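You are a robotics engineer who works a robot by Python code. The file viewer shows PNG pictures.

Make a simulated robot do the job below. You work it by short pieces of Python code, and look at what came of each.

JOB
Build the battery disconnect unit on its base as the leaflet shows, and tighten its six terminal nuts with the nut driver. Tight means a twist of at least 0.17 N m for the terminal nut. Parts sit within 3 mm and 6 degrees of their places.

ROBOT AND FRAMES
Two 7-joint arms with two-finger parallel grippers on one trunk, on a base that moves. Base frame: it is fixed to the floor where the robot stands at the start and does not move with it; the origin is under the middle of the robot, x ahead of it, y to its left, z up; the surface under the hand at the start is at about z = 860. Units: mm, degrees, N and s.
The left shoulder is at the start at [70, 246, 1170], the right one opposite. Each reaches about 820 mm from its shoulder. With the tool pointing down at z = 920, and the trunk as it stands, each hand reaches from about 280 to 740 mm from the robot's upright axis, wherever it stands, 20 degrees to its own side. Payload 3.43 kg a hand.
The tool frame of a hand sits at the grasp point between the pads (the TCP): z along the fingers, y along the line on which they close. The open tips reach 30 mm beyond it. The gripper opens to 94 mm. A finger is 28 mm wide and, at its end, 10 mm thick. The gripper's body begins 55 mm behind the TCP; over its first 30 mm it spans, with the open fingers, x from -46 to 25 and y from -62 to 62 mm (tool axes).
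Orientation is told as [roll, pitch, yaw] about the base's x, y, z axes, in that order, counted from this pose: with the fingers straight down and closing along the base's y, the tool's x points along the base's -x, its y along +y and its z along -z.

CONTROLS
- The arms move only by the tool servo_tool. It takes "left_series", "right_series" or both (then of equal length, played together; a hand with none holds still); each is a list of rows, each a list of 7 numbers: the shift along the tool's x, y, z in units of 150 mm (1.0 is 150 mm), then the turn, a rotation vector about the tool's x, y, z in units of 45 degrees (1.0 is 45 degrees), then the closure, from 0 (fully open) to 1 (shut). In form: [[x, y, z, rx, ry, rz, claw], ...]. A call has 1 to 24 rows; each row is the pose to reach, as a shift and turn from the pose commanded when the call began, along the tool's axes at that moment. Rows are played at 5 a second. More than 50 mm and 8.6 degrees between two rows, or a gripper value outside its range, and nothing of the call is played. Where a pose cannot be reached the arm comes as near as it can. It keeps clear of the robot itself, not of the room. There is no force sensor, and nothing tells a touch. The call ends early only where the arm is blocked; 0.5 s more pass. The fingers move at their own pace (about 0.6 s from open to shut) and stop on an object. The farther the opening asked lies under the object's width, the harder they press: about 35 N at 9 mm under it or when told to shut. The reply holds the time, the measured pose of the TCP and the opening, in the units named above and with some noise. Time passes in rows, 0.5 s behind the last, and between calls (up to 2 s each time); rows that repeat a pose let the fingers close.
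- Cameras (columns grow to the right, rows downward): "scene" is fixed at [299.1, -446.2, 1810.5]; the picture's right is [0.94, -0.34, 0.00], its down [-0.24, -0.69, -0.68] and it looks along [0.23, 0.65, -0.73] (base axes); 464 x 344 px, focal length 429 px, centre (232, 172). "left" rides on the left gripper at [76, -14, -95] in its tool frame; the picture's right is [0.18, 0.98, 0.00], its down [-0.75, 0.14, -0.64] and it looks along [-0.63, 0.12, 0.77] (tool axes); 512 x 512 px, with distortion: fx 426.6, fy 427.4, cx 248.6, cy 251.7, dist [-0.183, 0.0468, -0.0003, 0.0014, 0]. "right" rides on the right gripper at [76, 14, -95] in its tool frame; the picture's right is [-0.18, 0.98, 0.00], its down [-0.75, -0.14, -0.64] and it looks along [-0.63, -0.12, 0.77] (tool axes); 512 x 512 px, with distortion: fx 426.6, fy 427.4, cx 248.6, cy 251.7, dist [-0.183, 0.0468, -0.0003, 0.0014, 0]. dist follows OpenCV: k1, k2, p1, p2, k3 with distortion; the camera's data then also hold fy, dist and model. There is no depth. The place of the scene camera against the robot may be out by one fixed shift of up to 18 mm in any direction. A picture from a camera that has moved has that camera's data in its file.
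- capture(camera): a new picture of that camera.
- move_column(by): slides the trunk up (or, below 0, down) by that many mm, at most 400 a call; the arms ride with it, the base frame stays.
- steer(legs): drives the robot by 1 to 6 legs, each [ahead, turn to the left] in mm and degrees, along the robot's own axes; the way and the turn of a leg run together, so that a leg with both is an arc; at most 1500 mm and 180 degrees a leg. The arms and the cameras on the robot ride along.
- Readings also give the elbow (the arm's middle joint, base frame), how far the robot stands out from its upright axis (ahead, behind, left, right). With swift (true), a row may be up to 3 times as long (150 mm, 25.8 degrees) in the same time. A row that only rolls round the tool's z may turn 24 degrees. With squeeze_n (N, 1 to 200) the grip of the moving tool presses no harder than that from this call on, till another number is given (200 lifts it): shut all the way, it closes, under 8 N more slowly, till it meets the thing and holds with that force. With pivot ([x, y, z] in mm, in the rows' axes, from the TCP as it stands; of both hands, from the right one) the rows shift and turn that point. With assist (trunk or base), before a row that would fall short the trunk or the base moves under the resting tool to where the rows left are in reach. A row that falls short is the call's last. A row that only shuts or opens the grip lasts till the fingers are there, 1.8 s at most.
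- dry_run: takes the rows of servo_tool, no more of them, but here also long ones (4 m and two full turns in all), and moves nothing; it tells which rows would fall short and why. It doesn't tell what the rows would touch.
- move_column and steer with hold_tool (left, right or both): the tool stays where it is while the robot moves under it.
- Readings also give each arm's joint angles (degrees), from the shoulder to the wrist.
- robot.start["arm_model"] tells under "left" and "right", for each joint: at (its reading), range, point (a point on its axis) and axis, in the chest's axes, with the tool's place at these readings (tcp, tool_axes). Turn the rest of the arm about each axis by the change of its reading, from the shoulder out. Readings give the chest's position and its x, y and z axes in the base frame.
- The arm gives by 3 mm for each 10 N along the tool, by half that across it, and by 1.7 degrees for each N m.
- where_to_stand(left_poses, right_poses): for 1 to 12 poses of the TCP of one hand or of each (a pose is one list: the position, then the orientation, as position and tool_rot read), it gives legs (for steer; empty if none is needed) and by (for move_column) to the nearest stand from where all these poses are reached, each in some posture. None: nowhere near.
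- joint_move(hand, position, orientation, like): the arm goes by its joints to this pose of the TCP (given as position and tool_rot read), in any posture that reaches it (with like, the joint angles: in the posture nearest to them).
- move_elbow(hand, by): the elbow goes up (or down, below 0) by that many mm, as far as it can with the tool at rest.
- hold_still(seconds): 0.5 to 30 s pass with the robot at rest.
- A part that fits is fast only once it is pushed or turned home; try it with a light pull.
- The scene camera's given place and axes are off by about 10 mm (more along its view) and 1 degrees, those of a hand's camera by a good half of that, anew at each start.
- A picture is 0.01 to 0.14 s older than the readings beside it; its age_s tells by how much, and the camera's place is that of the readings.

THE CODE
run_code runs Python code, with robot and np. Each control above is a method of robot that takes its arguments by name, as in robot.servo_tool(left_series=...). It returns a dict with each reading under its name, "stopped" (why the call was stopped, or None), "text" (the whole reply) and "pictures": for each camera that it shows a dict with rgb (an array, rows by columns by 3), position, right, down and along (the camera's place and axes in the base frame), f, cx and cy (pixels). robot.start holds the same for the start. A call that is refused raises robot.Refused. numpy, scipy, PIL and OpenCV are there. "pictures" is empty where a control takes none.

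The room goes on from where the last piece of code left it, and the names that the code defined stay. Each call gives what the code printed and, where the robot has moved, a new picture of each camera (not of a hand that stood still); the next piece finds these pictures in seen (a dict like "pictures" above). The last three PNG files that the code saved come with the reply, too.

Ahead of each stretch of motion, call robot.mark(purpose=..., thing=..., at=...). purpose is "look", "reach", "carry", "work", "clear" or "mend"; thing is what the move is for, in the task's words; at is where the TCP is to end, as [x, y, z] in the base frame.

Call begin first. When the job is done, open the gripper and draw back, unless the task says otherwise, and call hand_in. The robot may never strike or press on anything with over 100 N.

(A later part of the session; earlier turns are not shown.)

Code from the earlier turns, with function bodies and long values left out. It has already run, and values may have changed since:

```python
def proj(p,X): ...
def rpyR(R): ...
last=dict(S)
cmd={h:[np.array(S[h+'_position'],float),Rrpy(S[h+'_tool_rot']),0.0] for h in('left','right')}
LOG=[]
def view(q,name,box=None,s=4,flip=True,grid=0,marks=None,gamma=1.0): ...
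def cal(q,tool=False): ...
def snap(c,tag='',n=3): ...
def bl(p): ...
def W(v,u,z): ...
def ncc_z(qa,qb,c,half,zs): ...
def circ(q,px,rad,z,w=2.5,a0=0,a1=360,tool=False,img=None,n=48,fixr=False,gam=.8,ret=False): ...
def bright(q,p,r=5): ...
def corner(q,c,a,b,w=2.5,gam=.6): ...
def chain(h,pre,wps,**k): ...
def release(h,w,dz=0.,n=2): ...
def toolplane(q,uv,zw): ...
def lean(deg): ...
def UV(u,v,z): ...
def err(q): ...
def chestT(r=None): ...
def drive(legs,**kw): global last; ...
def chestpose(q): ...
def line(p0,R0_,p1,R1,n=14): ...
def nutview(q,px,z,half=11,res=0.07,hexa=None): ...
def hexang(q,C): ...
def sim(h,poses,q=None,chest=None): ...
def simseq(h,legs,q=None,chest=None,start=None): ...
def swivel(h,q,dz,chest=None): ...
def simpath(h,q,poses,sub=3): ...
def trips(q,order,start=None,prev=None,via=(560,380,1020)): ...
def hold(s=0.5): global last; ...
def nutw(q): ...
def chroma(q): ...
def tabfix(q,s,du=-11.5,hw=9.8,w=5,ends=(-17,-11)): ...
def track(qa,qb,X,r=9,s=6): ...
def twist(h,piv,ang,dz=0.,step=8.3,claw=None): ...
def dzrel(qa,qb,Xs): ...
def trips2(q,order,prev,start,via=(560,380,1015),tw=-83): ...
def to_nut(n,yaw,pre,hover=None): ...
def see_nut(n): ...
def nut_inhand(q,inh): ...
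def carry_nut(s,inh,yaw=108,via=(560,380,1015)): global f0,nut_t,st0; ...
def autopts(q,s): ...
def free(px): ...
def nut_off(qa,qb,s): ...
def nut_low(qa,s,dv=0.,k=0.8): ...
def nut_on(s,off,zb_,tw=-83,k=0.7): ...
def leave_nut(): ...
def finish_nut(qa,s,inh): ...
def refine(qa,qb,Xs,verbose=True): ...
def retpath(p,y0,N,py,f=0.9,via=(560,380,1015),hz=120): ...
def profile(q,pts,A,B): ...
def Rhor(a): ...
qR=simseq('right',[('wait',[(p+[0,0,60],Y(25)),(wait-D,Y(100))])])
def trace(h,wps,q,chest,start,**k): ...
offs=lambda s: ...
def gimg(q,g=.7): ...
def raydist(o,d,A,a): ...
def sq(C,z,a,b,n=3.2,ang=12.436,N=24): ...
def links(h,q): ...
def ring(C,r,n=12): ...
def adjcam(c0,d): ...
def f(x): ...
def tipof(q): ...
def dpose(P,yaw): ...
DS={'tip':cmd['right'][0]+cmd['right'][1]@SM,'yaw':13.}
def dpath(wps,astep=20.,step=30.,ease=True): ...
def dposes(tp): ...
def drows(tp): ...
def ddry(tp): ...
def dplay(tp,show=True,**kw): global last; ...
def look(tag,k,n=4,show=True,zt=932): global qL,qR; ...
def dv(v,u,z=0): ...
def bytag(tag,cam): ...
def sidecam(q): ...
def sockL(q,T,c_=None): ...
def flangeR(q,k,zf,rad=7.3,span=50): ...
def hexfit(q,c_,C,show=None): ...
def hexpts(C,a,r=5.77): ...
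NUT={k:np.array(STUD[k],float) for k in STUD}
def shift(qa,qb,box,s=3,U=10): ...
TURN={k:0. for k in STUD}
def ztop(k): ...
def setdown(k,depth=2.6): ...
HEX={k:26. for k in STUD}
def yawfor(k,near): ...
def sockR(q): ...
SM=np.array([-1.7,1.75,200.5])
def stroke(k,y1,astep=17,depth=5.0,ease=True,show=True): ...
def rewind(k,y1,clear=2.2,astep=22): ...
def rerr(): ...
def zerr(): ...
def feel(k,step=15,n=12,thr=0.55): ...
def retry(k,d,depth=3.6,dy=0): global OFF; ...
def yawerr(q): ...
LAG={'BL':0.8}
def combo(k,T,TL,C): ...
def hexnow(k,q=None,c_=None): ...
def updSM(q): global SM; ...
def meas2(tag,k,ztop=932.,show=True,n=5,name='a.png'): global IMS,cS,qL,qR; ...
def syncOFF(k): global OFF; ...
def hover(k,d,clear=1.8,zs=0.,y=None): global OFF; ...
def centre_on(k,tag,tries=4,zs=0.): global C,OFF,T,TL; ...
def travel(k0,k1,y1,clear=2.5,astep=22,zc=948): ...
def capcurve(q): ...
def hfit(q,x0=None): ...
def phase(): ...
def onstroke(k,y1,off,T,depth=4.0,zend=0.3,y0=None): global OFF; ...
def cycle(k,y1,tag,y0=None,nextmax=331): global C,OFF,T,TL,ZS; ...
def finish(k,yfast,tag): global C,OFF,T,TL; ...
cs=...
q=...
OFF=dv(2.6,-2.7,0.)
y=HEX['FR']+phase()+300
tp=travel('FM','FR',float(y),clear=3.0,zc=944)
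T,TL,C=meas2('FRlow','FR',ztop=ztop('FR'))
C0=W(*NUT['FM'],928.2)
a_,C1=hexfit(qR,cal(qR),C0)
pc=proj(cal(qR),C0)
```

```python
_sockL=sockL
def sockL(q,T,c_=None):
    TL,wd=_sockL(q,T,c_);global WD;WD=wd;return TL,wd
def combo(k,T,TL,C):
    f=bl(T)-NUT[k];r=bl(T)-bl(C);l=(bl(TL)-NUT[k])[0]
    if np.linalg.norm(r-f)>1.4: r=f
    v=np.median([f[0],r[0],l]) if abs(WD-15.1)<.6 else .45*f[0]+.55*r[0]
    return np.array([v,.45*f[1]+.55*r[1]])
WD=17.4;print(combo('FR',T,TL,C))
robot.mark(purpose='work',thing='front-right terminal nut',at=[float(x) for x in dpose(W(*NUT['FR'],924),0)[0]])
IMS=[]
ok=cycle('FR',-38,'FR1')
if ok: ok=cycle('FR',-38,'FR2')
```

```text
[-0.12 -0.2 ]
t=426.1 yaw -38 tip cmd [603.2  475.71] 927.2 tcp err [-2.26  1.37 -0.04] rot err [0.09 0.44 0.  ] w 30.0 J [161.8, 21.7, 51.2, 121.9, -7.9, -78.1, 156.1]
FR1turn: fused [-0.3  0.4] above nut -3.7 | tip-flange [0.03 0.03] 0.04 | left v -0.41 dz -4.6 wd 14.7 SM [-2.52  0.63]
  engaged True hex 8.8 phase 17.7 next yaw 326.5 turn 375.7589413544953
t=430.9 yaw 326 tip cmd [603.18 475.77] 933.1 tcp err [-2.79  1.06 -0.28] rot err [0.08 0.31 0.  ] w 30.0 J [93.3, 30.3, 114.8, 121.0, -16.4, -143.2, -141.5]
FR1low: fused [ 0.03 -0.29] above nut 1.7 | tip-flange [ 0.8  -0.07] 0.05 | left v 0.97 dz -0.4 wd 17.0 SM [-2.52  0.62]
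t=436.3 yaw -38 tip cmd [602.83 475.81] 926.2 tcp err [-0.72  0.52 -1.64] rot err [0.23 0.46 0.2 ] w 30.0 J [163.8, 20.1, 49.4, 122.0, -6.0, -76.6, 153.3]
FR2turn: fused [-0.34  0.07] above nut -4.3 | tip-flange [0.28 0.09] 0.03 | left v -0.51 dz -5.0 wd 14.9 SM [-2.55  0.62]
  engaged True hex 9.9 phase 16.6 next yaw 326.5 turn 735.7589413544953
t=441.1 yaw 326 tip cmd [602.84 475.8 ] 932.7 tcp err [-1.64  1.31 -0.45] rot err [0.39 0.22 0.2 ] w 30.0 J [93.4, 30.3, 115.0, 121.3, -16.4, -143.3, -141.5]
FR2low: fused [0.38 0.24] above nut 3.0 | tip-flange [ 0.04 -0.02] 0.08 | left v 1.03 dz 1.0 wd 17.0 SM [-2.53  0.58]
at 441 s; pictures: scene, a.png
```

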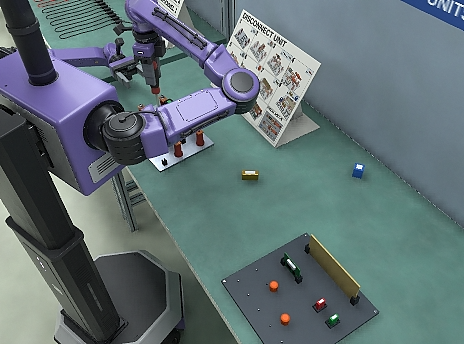

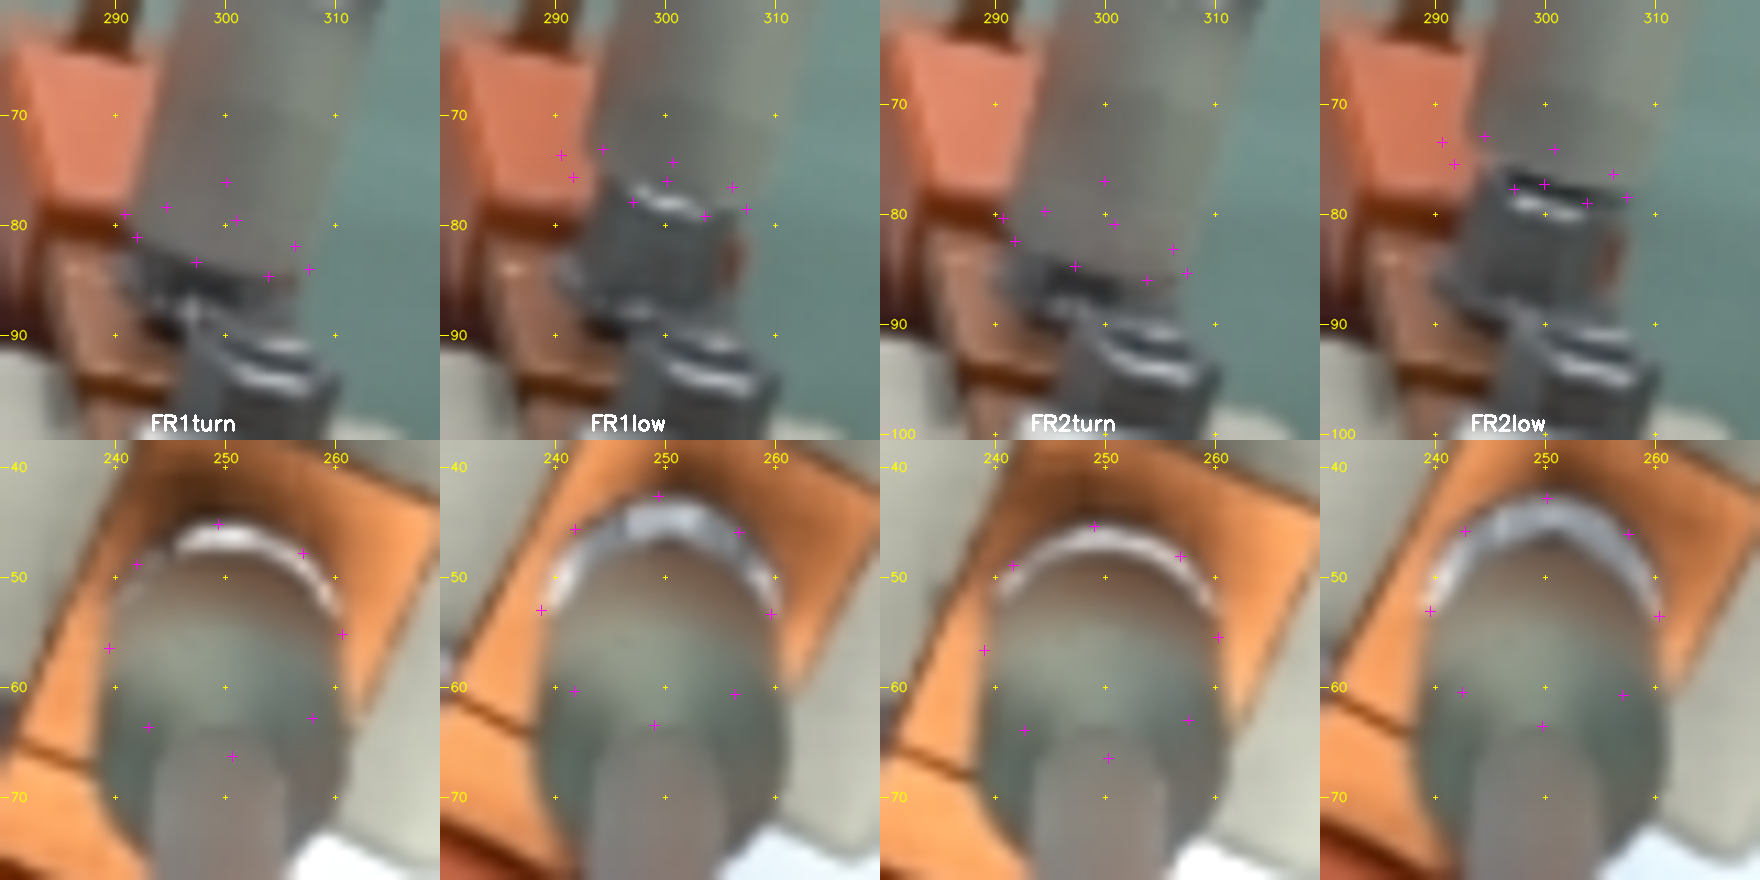

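```python
IMS=[]
ok=cycle('FR',-38,'FR3')
if ok:
    yf=DS['yaw']-(1345-TURN['FR']+4.5);print(yf)
    onstroke('FR',float(yf),combo('FR',T,TL,C),T,depth=4.8);TURN['FR']-=4.5
    T,TL,C=meas2('FR4turn','FR',ztop=ztop('FR'));print(TURN,yawerr(qR),hfit(qR)[0][2])
```

```text
t=446.5 yaw -38 tip cmd [602.65 475.6 ] 925.2 tcp err [-1.54  0.45  0.26] rot err [0.39 0.33 0.1 ] w 30.0 J [163.6, 20.4, 49.6, 122.2, -6.5, -76.5, 153.7]
FR3turn: fused [0.1  0.52] above nut -4.0 | tip-flange [0.18 0.15] 0.03 | left v -0.56 dz -4.4 wd 15.0 SM [-2.5  0.6]
  engaged True hex 9.4 phase 17.1 next yaw 326.5 turn 1095.7589413544952
t=451.3 yaw 326 tip cmd [602.66 475.64] 930.9 tcp err [-2.96  0.03  0.29] rot err [ 0.28  0.42 -0.1 ] w 30.0 J [92.2, 30.4, 115.2, 121.7, -17.0, -143.5, -141.0]
FR3low: fused [-1.38 -0.48] above nut 2.4 | tip-flange [-0.27 -0.32] 0.06 | left v -0.89 dz 0.9 wd 14.8 SM [-2.56  0.55]
72.75894135449516
t=455.8 yaw 73 tip cmd [603.32 475.81] 923.8 tcp err [-1.63  0.44 -1.85] rot err [ 0.24  0.76 -0.06] w 30.0 J [152.4, 28.4, 59.0, 122.7, -15.5, -84.4, 55.6]
FR4turn: fused [-0.41 -0.35] above nut -5.5 | tip-flange [0.07 0.4 ] 0.07 | left v -0.48 dz -7.2 wd 14.8 SM [-2.97  0.37]
{'BL': np.float64(1390.0), 'BM': 0.0, 'BR': 0.0, 'FL': np.float64(1395.0), 'FM': np.float64(1399.6), 'FR': 1345.0} [-0.23 -0.06 -0.03] -11.528061429537395
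at 456 s; pictures: scene, right, a.png
```

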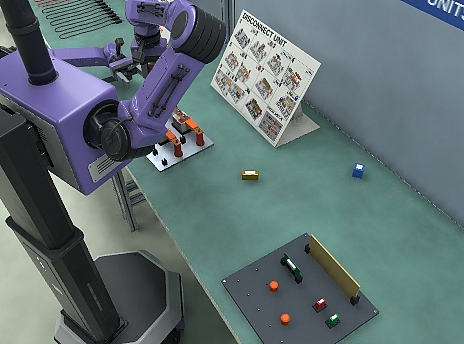

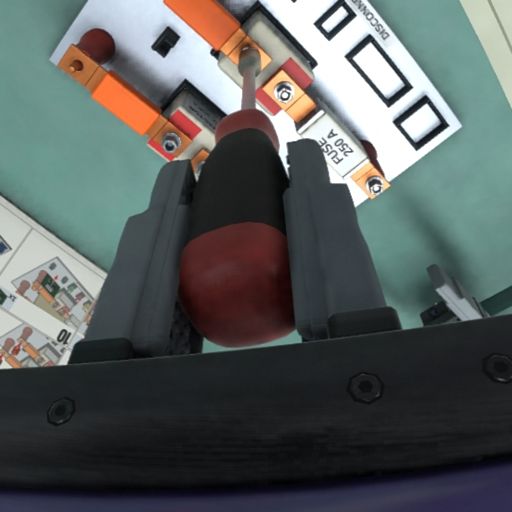

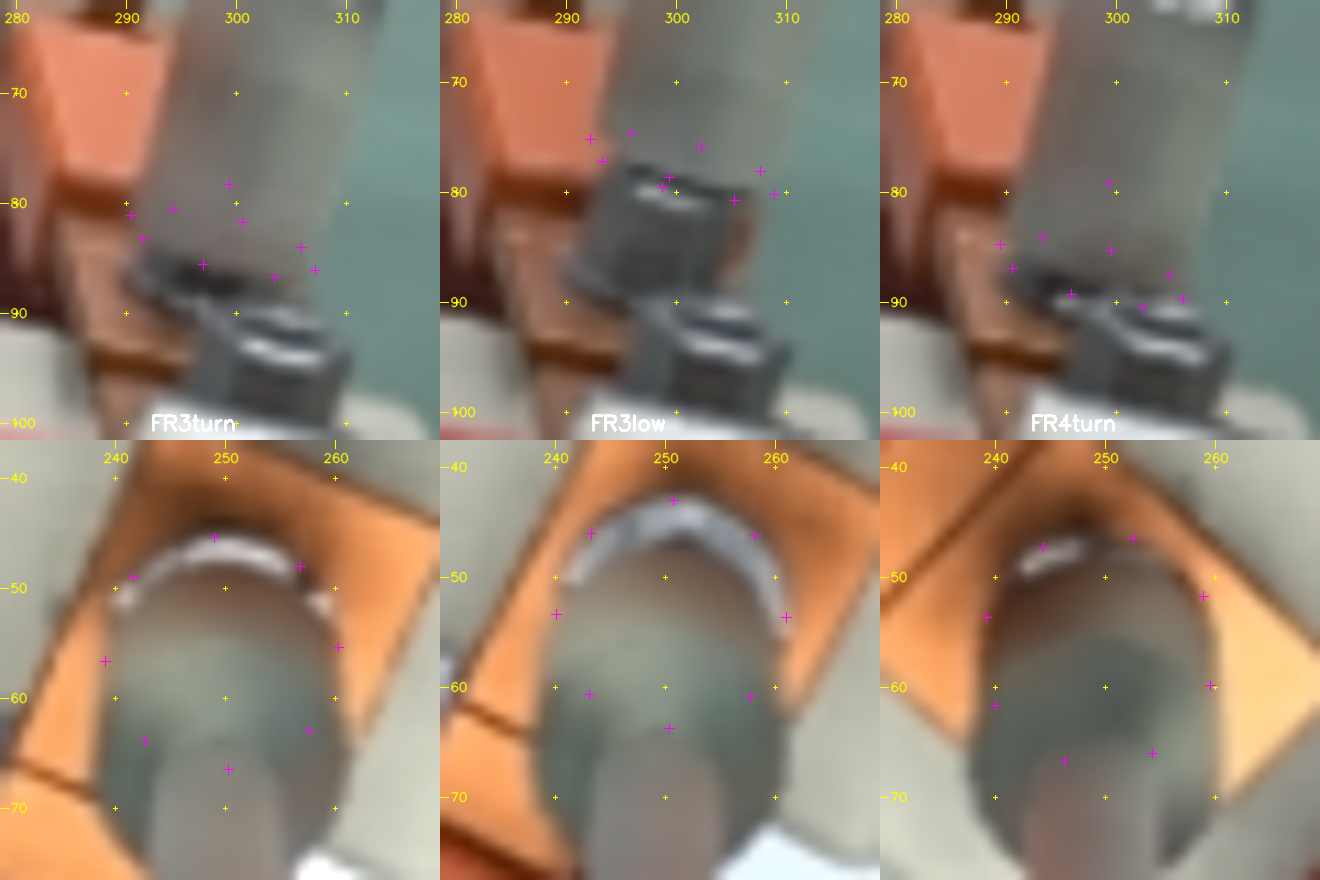

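```python
def tighten(k,steps,stop=1.05):
    global qR
    syncOFF(k);OFF[2]=float(DS['tip'][2]-(ztop(k)-5))
    for st in steps:
        stroke(k,DS['yaw']-st,astep=8,show=False);q=snap('right',k+'tight',n=2);ye=yawerr(q);m=(ye+[.17,0,0]).mean()
        print(f"turn {TURN[k]:.0f} yaw {DS['yaw']:.0f} lag {m:.2f}",ye,'handle',hfit(q)[0][2].round(1),'w',last['right_gripper_width'],'z err',round(zerr(),1))
        if m>stop or last['right_gripper_width']>30.6: break
    qR=q;return m
tighten('FR',[15]*7)
T,TL,C=meas2('FRend','FR',ztop=ztop('FR'))
```

```text
turn 1360 yaw 58 lag 0.41 [0.3  0.44 0.32] handle -11.6 w 30.0 z err -0.1
turn 1375 yaw 43 lag 0.43 [0.21 0.54 0.38] handle -11.0 w 30.0 z err -0.1
turn 1390 yaw 28 lag 0.44 [0.24 0.44 0.47] handle -11.1 w 30.0 z err -0.2
turn 1405 yaw 13 lag 0.95 [0.82 0.94 0.92] handle -12.1 w 30.0 z err 0.1
turn 1420 yaw -2 lag 1.03 [0.96 0.94 1.03] handle -12.9 w 30.0 z err 0.7
turn 1435 yaw -17 lag 1.31 [1.09 1.34 1.32] handle -14.7 w 30.2 z err -0.2
FRend: fused [-0.22  0.12] above nut -4.2 | tip-flange [-0.45 -0.01] 0.12 | left v -0.24 dz -6.1 wd 14.8 SM [-2.49  0.43]
at 462 s; pictures: scene, right, left, a.png
```

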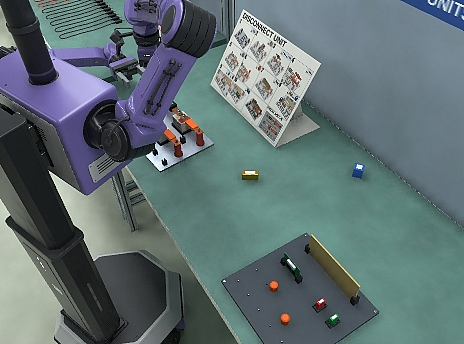

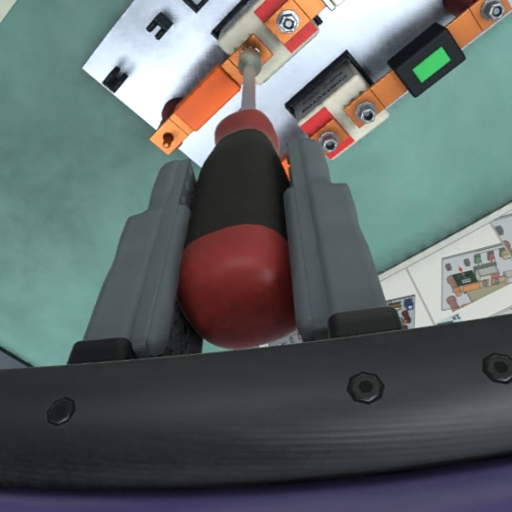

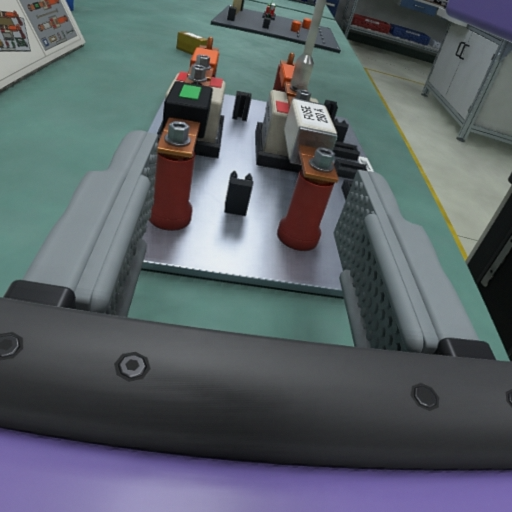

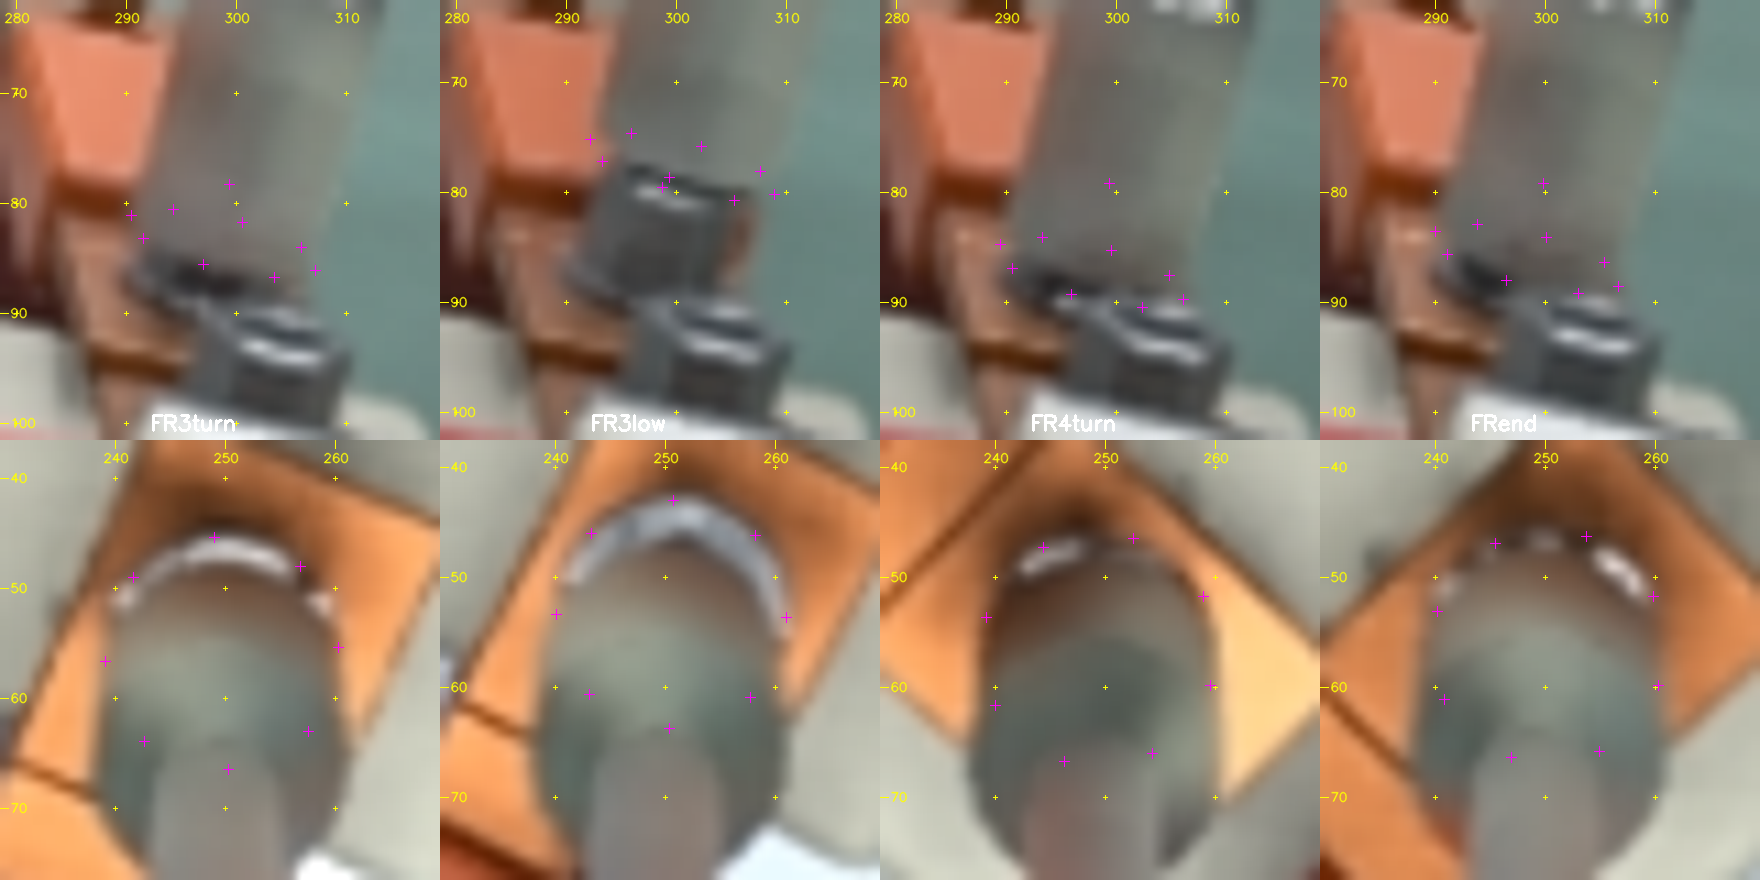

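```python
LAG['FR']=1.2
for k in('BM','BR'):
    r_=[hexfit(bytag(t,'right'),cal(bytag(t,'right')),W(*NUT[k],932)) for t in ('FM1low','FM2low','FM3low','FRlow','FR1low','FR2low','FRend')]
    print(k,np.round([x[0] for x in r_]),np.median([bl(x[1])-NUT[k] for x in r_],0))
OFF=dv(2.5,-2.7,0.3)
tp=travel('FR','BR',283.5,clear=3.0,zc=946)
robot.mark(purpose='carry',thing='nut driver to the back-right terminal nut',at=[float(x) for x in dpose(*tp[-1])[0]])
print(len(tp),ddry(tp))
dplay(tp,swift=True);IMS=[]
T,TL,C=meas2('BRlow','BR',ztop=ztop('BR'));print(bl(C)-NUT['BR'],combo('BR',T,TL,C),phase())
```

```text
BM [24. 27. 27. 27. 26. 26. 27.] [0.62 0.5 ]
BR [23. 26. 29. 25. 30. 28. 27.] [ 0.25 -0.06]
21 every row is in reach
t=467.7 yaw 284 tip cmd [686.73 475.49] 935.3 tcp err [-1.09  0.65 -0.2 ] rot err [0.56 0.24 0.  ] w 30.0 J [97.7, 34.0, 107.7, 108.5, -23.6, -138.3, -119.1]
BRlow: fused [ 1.29 -0.73] above nut 3.9 | tip-flange [ 1.32 -0.88] 0.04 | left v 1.09 dz 0.9 wd 14.9 SM [-3.11  0.48]
[-0.02  0.15] [ 1.29 -0.81] 15.605310632672127
at 468 s; pictures: scene, right, left, a.png
```

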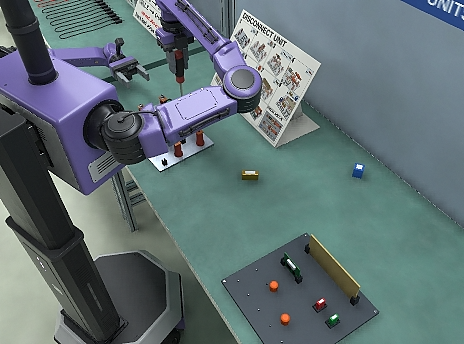

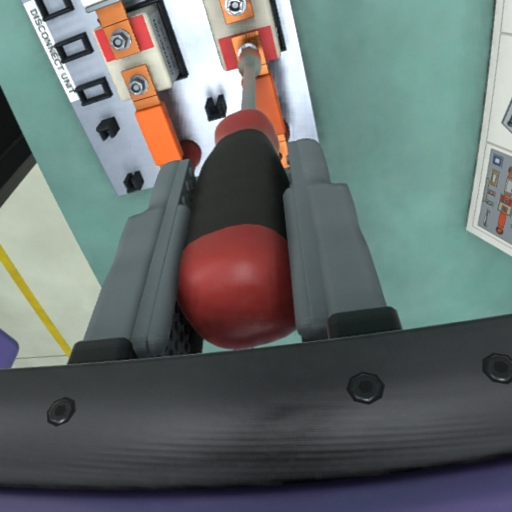

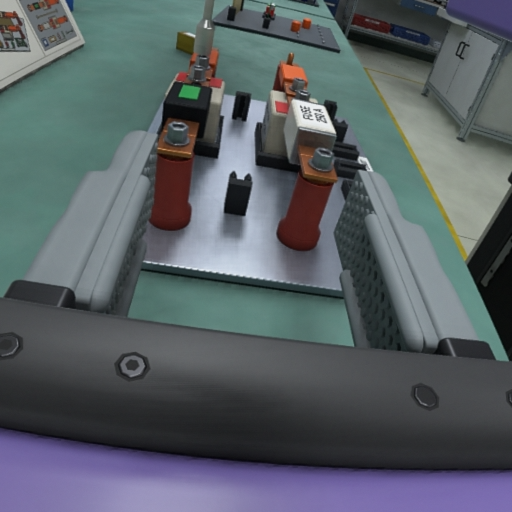

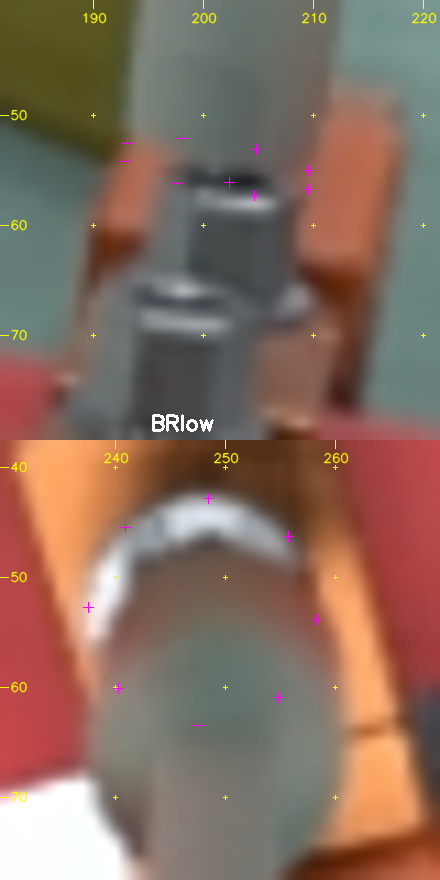

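```python
HEX['BR']=26.5;HEX['BM']=26.5;NUT['BM']=NUT['BM']+[0.4,0.4]
robot.mark(purpose='work',thing='back-right terminal nut',at=[float(x) for x in dpose(W(*NUT['BR'],924),0)[0]])
IMS=[]
ok=cycle('BR',-42,'BR1',y0=282.3)
if ok: ok=cycle('BR',-42,'BR2')
```

```text
t=473.1 yaw -42 tip cmd [685.76 475.5 ] 927.4 tcp err [-2.23  2.34 -0.6 ] rot err [0.21 0.08 0.2 ] w 30.0 J [163.1, 10.7, 36.0, 109.4, 0.7, -75.5, 139.4]
BR1turn: fused [0.54 0.57] above nut -3.8 | tip-flange [ 0.06 -0.14] 0.02 | left v -0.14 dz -6.2 wd 14.9 SM [-3.11  0.58]
  engaged True hex 7.5 phase 15.0 next yaw 322.5 turn 319.8
t=477.9 yaw 322 tip cmd [685.84 475.55] 932.8 tcp err [-2.01  1.66 -0.84] rot err [ 0.09  0.44 -0.1 ] w 30.0 J [90.7, 31.5, 114.8, 108.9, -19.2, -149.2, -147.6]
BR1low: fused [-1.18  0.51] above nut 1.5 | tip-flange [-1.36 -0.54] 0.1 | left v -2.25 dz 0.9 wd 14.9 SM [-3.5   0.81]
t=483.2 yaw -42 tip cmd [687.28 475.32] 926.4 tcp err [-2.41  1.23  5.1 ] rot err [0.34 0.23 0.2 ] w 30.0 J [163.4, 10.8, 35.8, 109.1, 1.4, -76.1, 138.9]
BR2turn: fused [0.12 0.54] above nut 1.8 | tip-flange [-0.32  0.7 ] 0.12 | left v -0.93 dz 0.5 wd 15.1 SM [-2.94  0.85]
  engaged False hex 3.0 phase 15.4 next yaw 318.5 turn 684.3
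t=487.9 yaw 318 tip cmd [687.03 475.82] 932.6 tcp err [-1.1   0.85  0.78] rot err [ 0.41  0.31 -0.08] w 30.0 J [92.0, 32.1, 113.8, 108.8, -20.0, -147.3, -145.7]
BR2low: fused [ 0.95 -0.5 ] above nut 3.3 | tip-flange [ 0.05 -0.79] 0.05 | left v -0.44 dz 1.0 wd 15.0 SM [-3.44  0.74]
at 488 s; pictures: scene, right, a.png
```

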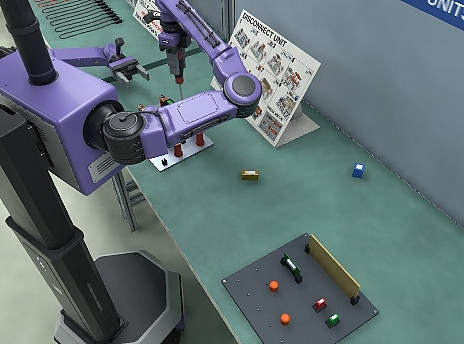

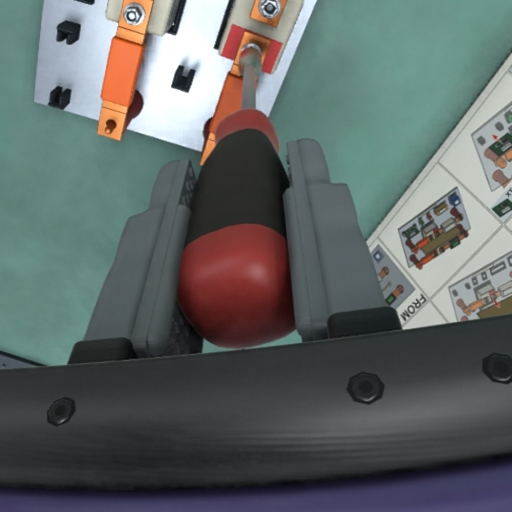

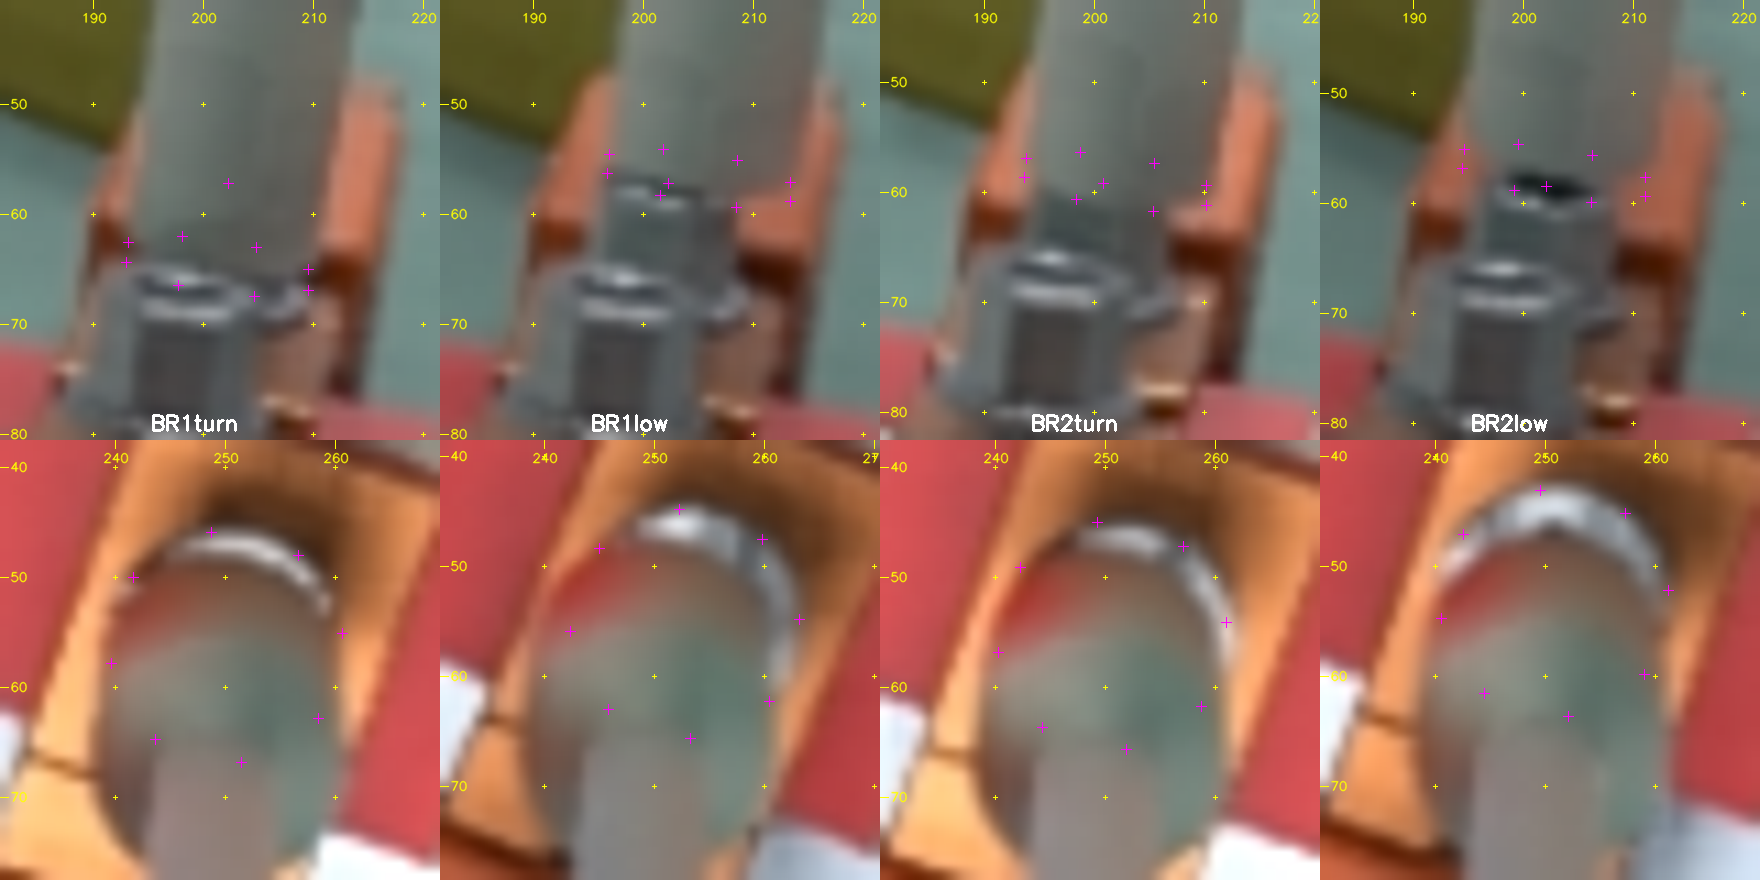

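```python
def combo(k,T,TL,C):
    f=bl(T)-NUT[k];r=bl(T)-bl(C);l=(bl(TL)-NUT[k])[0]+.2
    if np.linalg.norm(r-f)>1.5: r=f
    v=.6*l+.25*r[0]+.15*f[0] if abs(WD-15.1)<.6 else .45*f[0]+.55*r[0]
    return np.array([v,.45*f[1]+.55*r[1]])
print(combo('BR',T,TL,C));IMS=[]
ok=cycle('BR',-42,'BR3');print(combo('BR',T,TL,C))
```

```text
[ 0.01 -0.66]
t=493.2 yaw -42 tip cmd [687.18 475.83] 925.4 tcp err [-2.16  1.46  4.4 ] rot err [0.27 0.16 0.3 ] w 30.0 J [163.5, 10.3, 35.6, 109.0, 1.8, -75.9, 138.7]
BR3turn: fused [0.16 1.22] above nut 1.1 | tip-flange [-0.3   0.21] 0.09 | left v -0.67 dz 0.4 wd 15.0 SM [-3.18  0.79]
  engaged False hex 2.6 phase 15.1 next yaw 317.7 turn 1044.7769504037312
t=498.0 yaw 318 tip cmd [687.09 476.07] 930.6 tcp err [-0.87  0.64  0.28] rot err [0.2  0.36 0.15] w 30.0 J [92.3, 32.2, 112.9, 108.7, -21.0, -145.9, -146.2]
BR3low: fused [0.5 0.3] above nut 2.8 | tip-flange [-0.33  0.52] 0.05 | left v -0.47 dz 0.7 wd 15.0 SM [-2.99  0.78]
[-0.17  0.42]
at 498 s; pictures: scene, a.png
```

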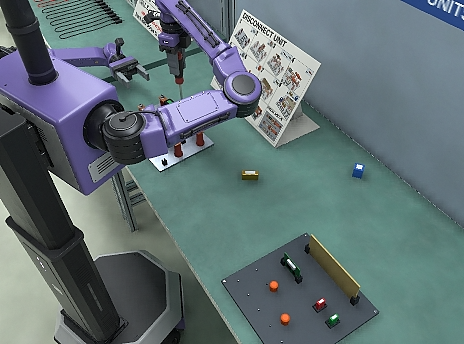

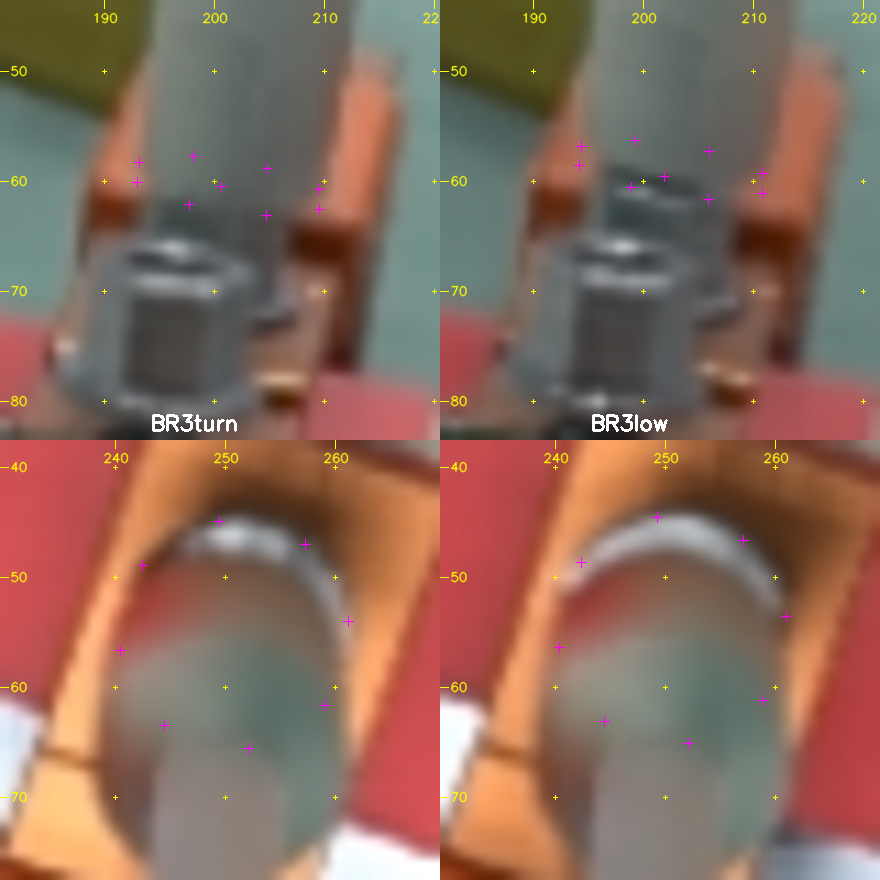

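```python
IMS=[]
off=combo('BR',T,TL,C)+[-0.1,0.1]
onstroke('BR',None,off,T)
T,TL,C=meas2('BR4on','BR',ztop=ztop('BR'));print(combo('BR',T,TL,C))
```

```text
t=499.1 yaw 318 tip cmd [687.19 475.67] 925.3 tcp err [-3.44  0.42  4.44] rot err [0.28 0.01 0.05] w 30.0 J [92.0, 32.4, 113.0, 109.3, -21.6, -145.6, -146.2]
BR4on: fused [-0.31 -0.4 ] above nut 1.1 | tip-flange [-0.38 -0.24] 0.08 | left v -0.66 dz -0.2 wd 15.0 SM [-3.11  0.89]
[-0.42 -0.31]
at 499 s; pictures: scene, left, a.png
```

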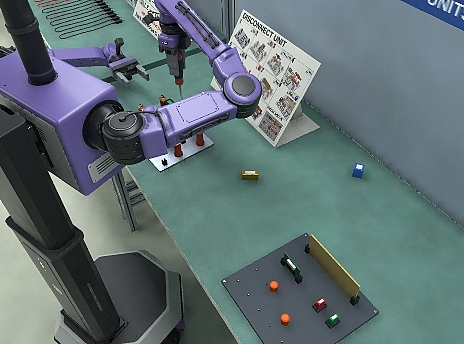

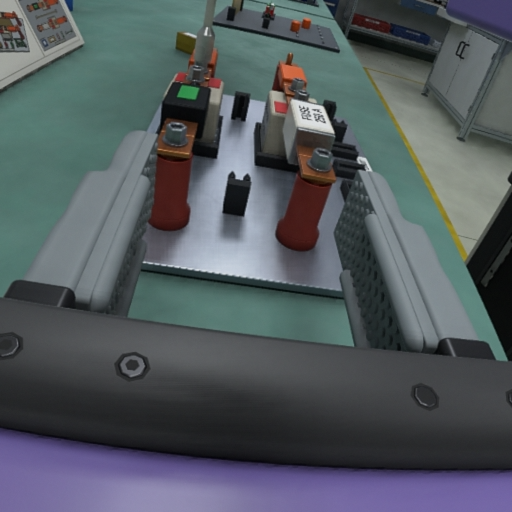

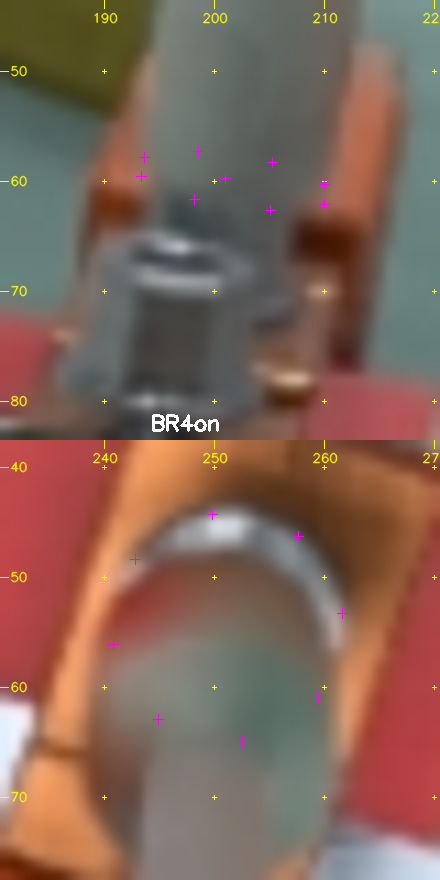

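```python
syncOFF('BR');OFF[2]=-0.5
dplay(retry('BR',dv(0.6,0.35),depth=3.0))
T,TL,C=meas2('BR4on2','BR',ztop=ztop('BR'));print(combo('BR',T,TL,C))
```

```text
t=500.5 yaw 318 tip cmd [687.95 475.97] 925.6 tcp err [-3.1  0.5  5.8] rot err [0.28 0.01 0.05] w 30.0 J [92.1, 32.2, 112.8, 108.9, -21.8, -145.6, -146.5]
BR4on2: fused [1.14 0.64] above nut 2.1 | tip-flange [0.69 0.58] 0.03 | left v 0.93 dz 0.6 wd 15.1 SM [-3.08  0.75]
[1.02 0.61]
at 500 s; pictures: scene, a.png
```

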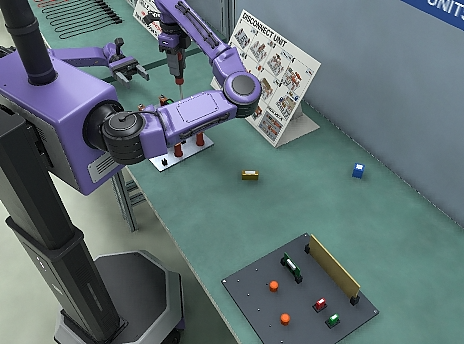

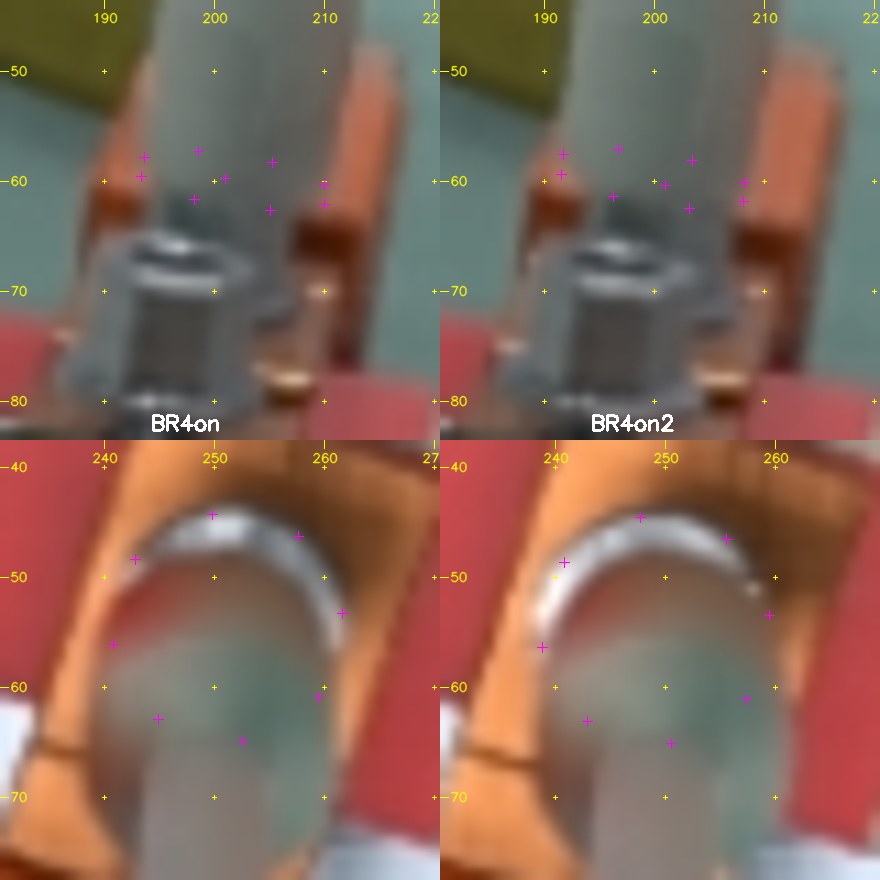

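```python
SM[2]=199.8;DS['tip']=cmd['right'][0]+cmd['right'][1]@SM
dplay(hover('BR',dv(-0.35,-0.2),clear=2.6,zs=0.3,y=DS['yaw']+4.5))
T,TL,C=meas2('BR4low3','BR',ztop=ztop('BR'));print(combo('BR',T,TL,C))
pc=proj(cal(qR),T);view(qR,'b.png',(pc[0]-16,pc[1]-22,pc[0]+16,pc[1]+2),s=28,flip=False,grid=5,marks=proj(cal(qR),hexpts(C+[0,0,1.3],7.5)),gamma=1);
```

```text
t=501.5 yaw 322 tip cmd [687.47 475.73] 932.3 tcp err [-2.92  0.52 -0.9 ] rot err [0.34 0.11 0.15] w 30.0 J [91.8, 32.1, 113.5, 108.9, -20.7, -146.9, -149.9]
BR4low3: fused [0.83 0.37] above nut 3.0 | tip-flange [ 0.86 -0.03] 0.13 | left v 0.27 dz 1.2 wd 14.8 SM [-2.7   0.74]
[0.62 0.15]
at 501 s; pictures: scene, right, left, a.png, b.png
```

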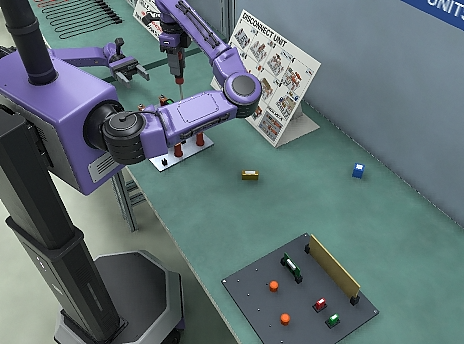

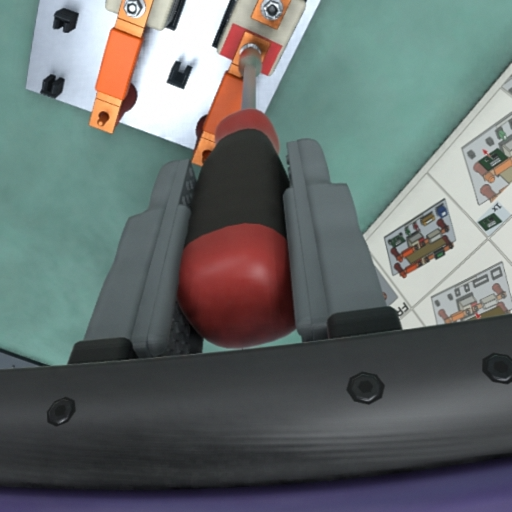

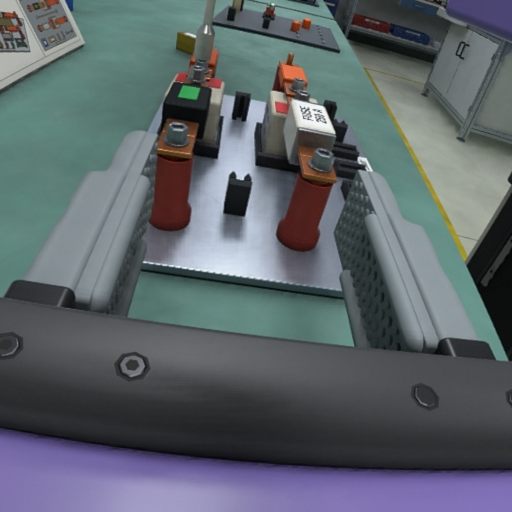

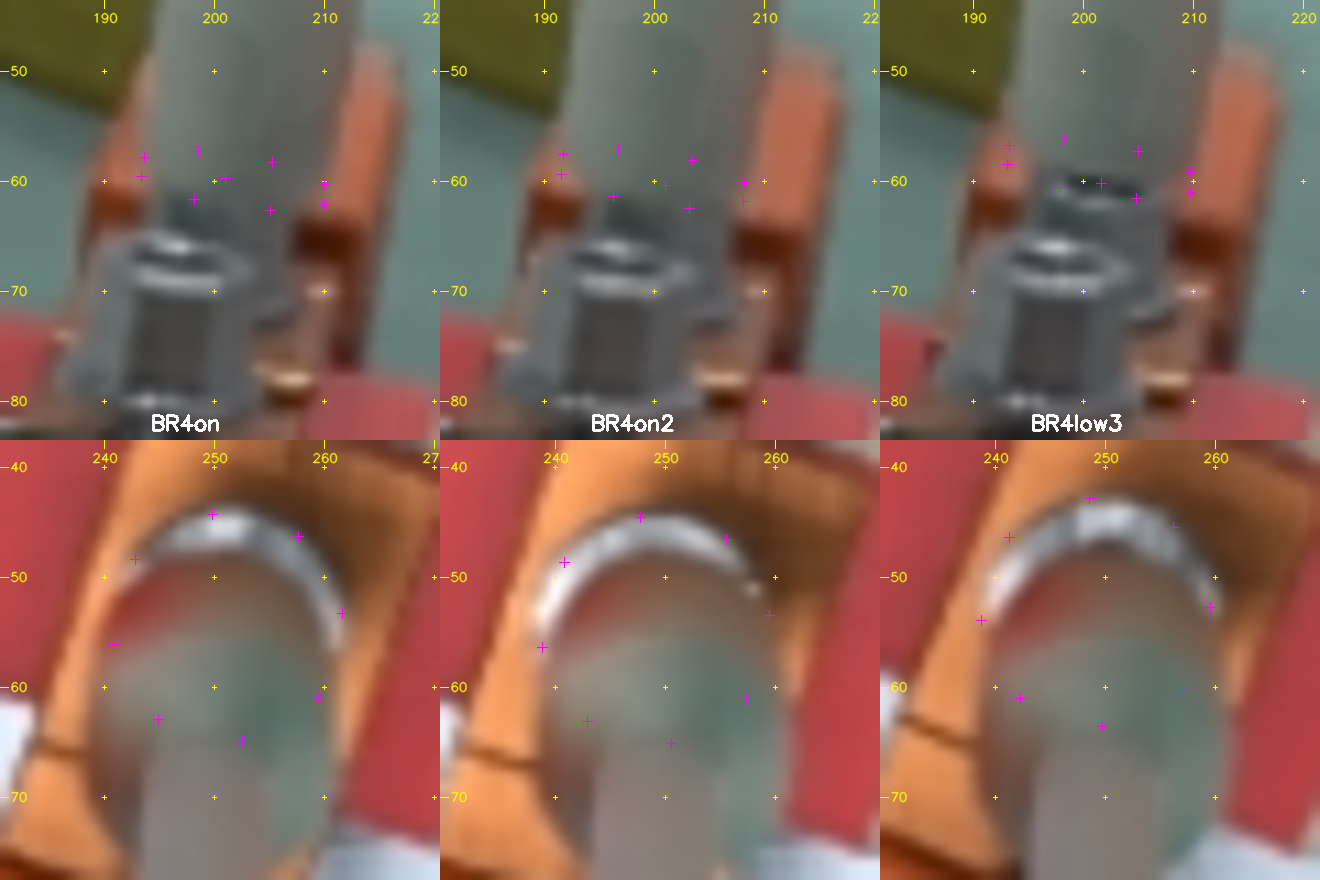

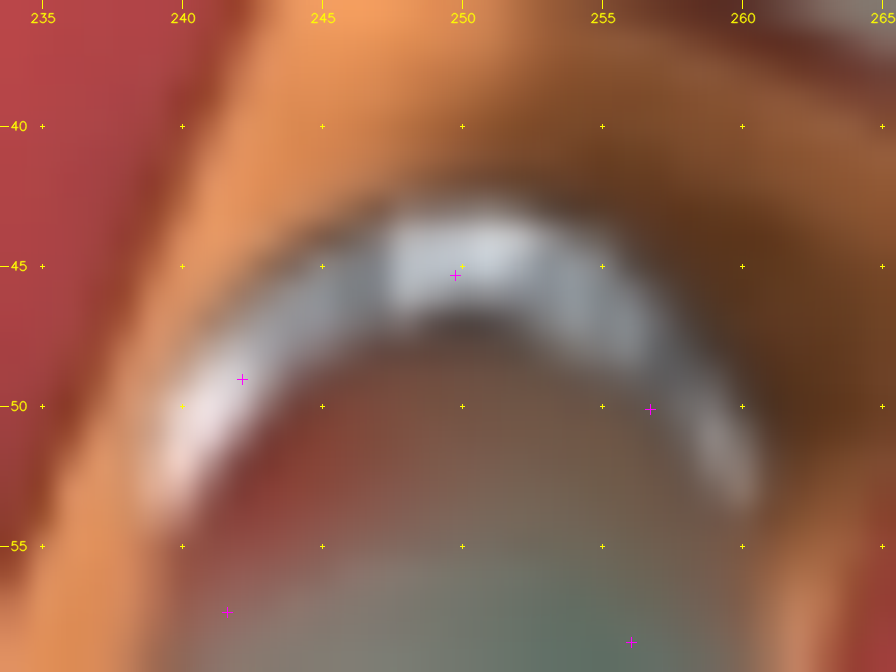

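```python
IMS=[]
onstroke('BR',None,np.array([0.3,0.0]),T,y0=DS['yaw']+1)
T,TL,C=meas2('BR4on3','BR',ztop=ztop('BR'))
if T[2]-ztop('BR')<-1:
    TURN['BR']=1038.-4.5;syncOFF('BR');OFF[2]=0.3
    stroke('BR',DS['yaw']-(1380-TURN['BR']),astep=16.5)
    T,TL,C=meas2('BR4turn','BR',ztop=ztop('BR'));print(TURN,yawerr(qR))
```

```text
t=502.4 yaw 323 tip cmd [687.01 475.94] 926.7 tcp err [-1.51  1.63  4.57] rot err [0.4  0.2  0.15] w 30.0 J [91.3, 32.1, 113.8, 109.0, -21.0, -147.1, -150.7]
BR4on3: fused [1.11 0.72] above nut 2.2 | tip-flange [0.83 0.15] 0.04 | left v 1.09 dz 0.1 wd 14.9 SM [-2.62  0.77]
at 502 s; pictures: scene, left, a.png
```

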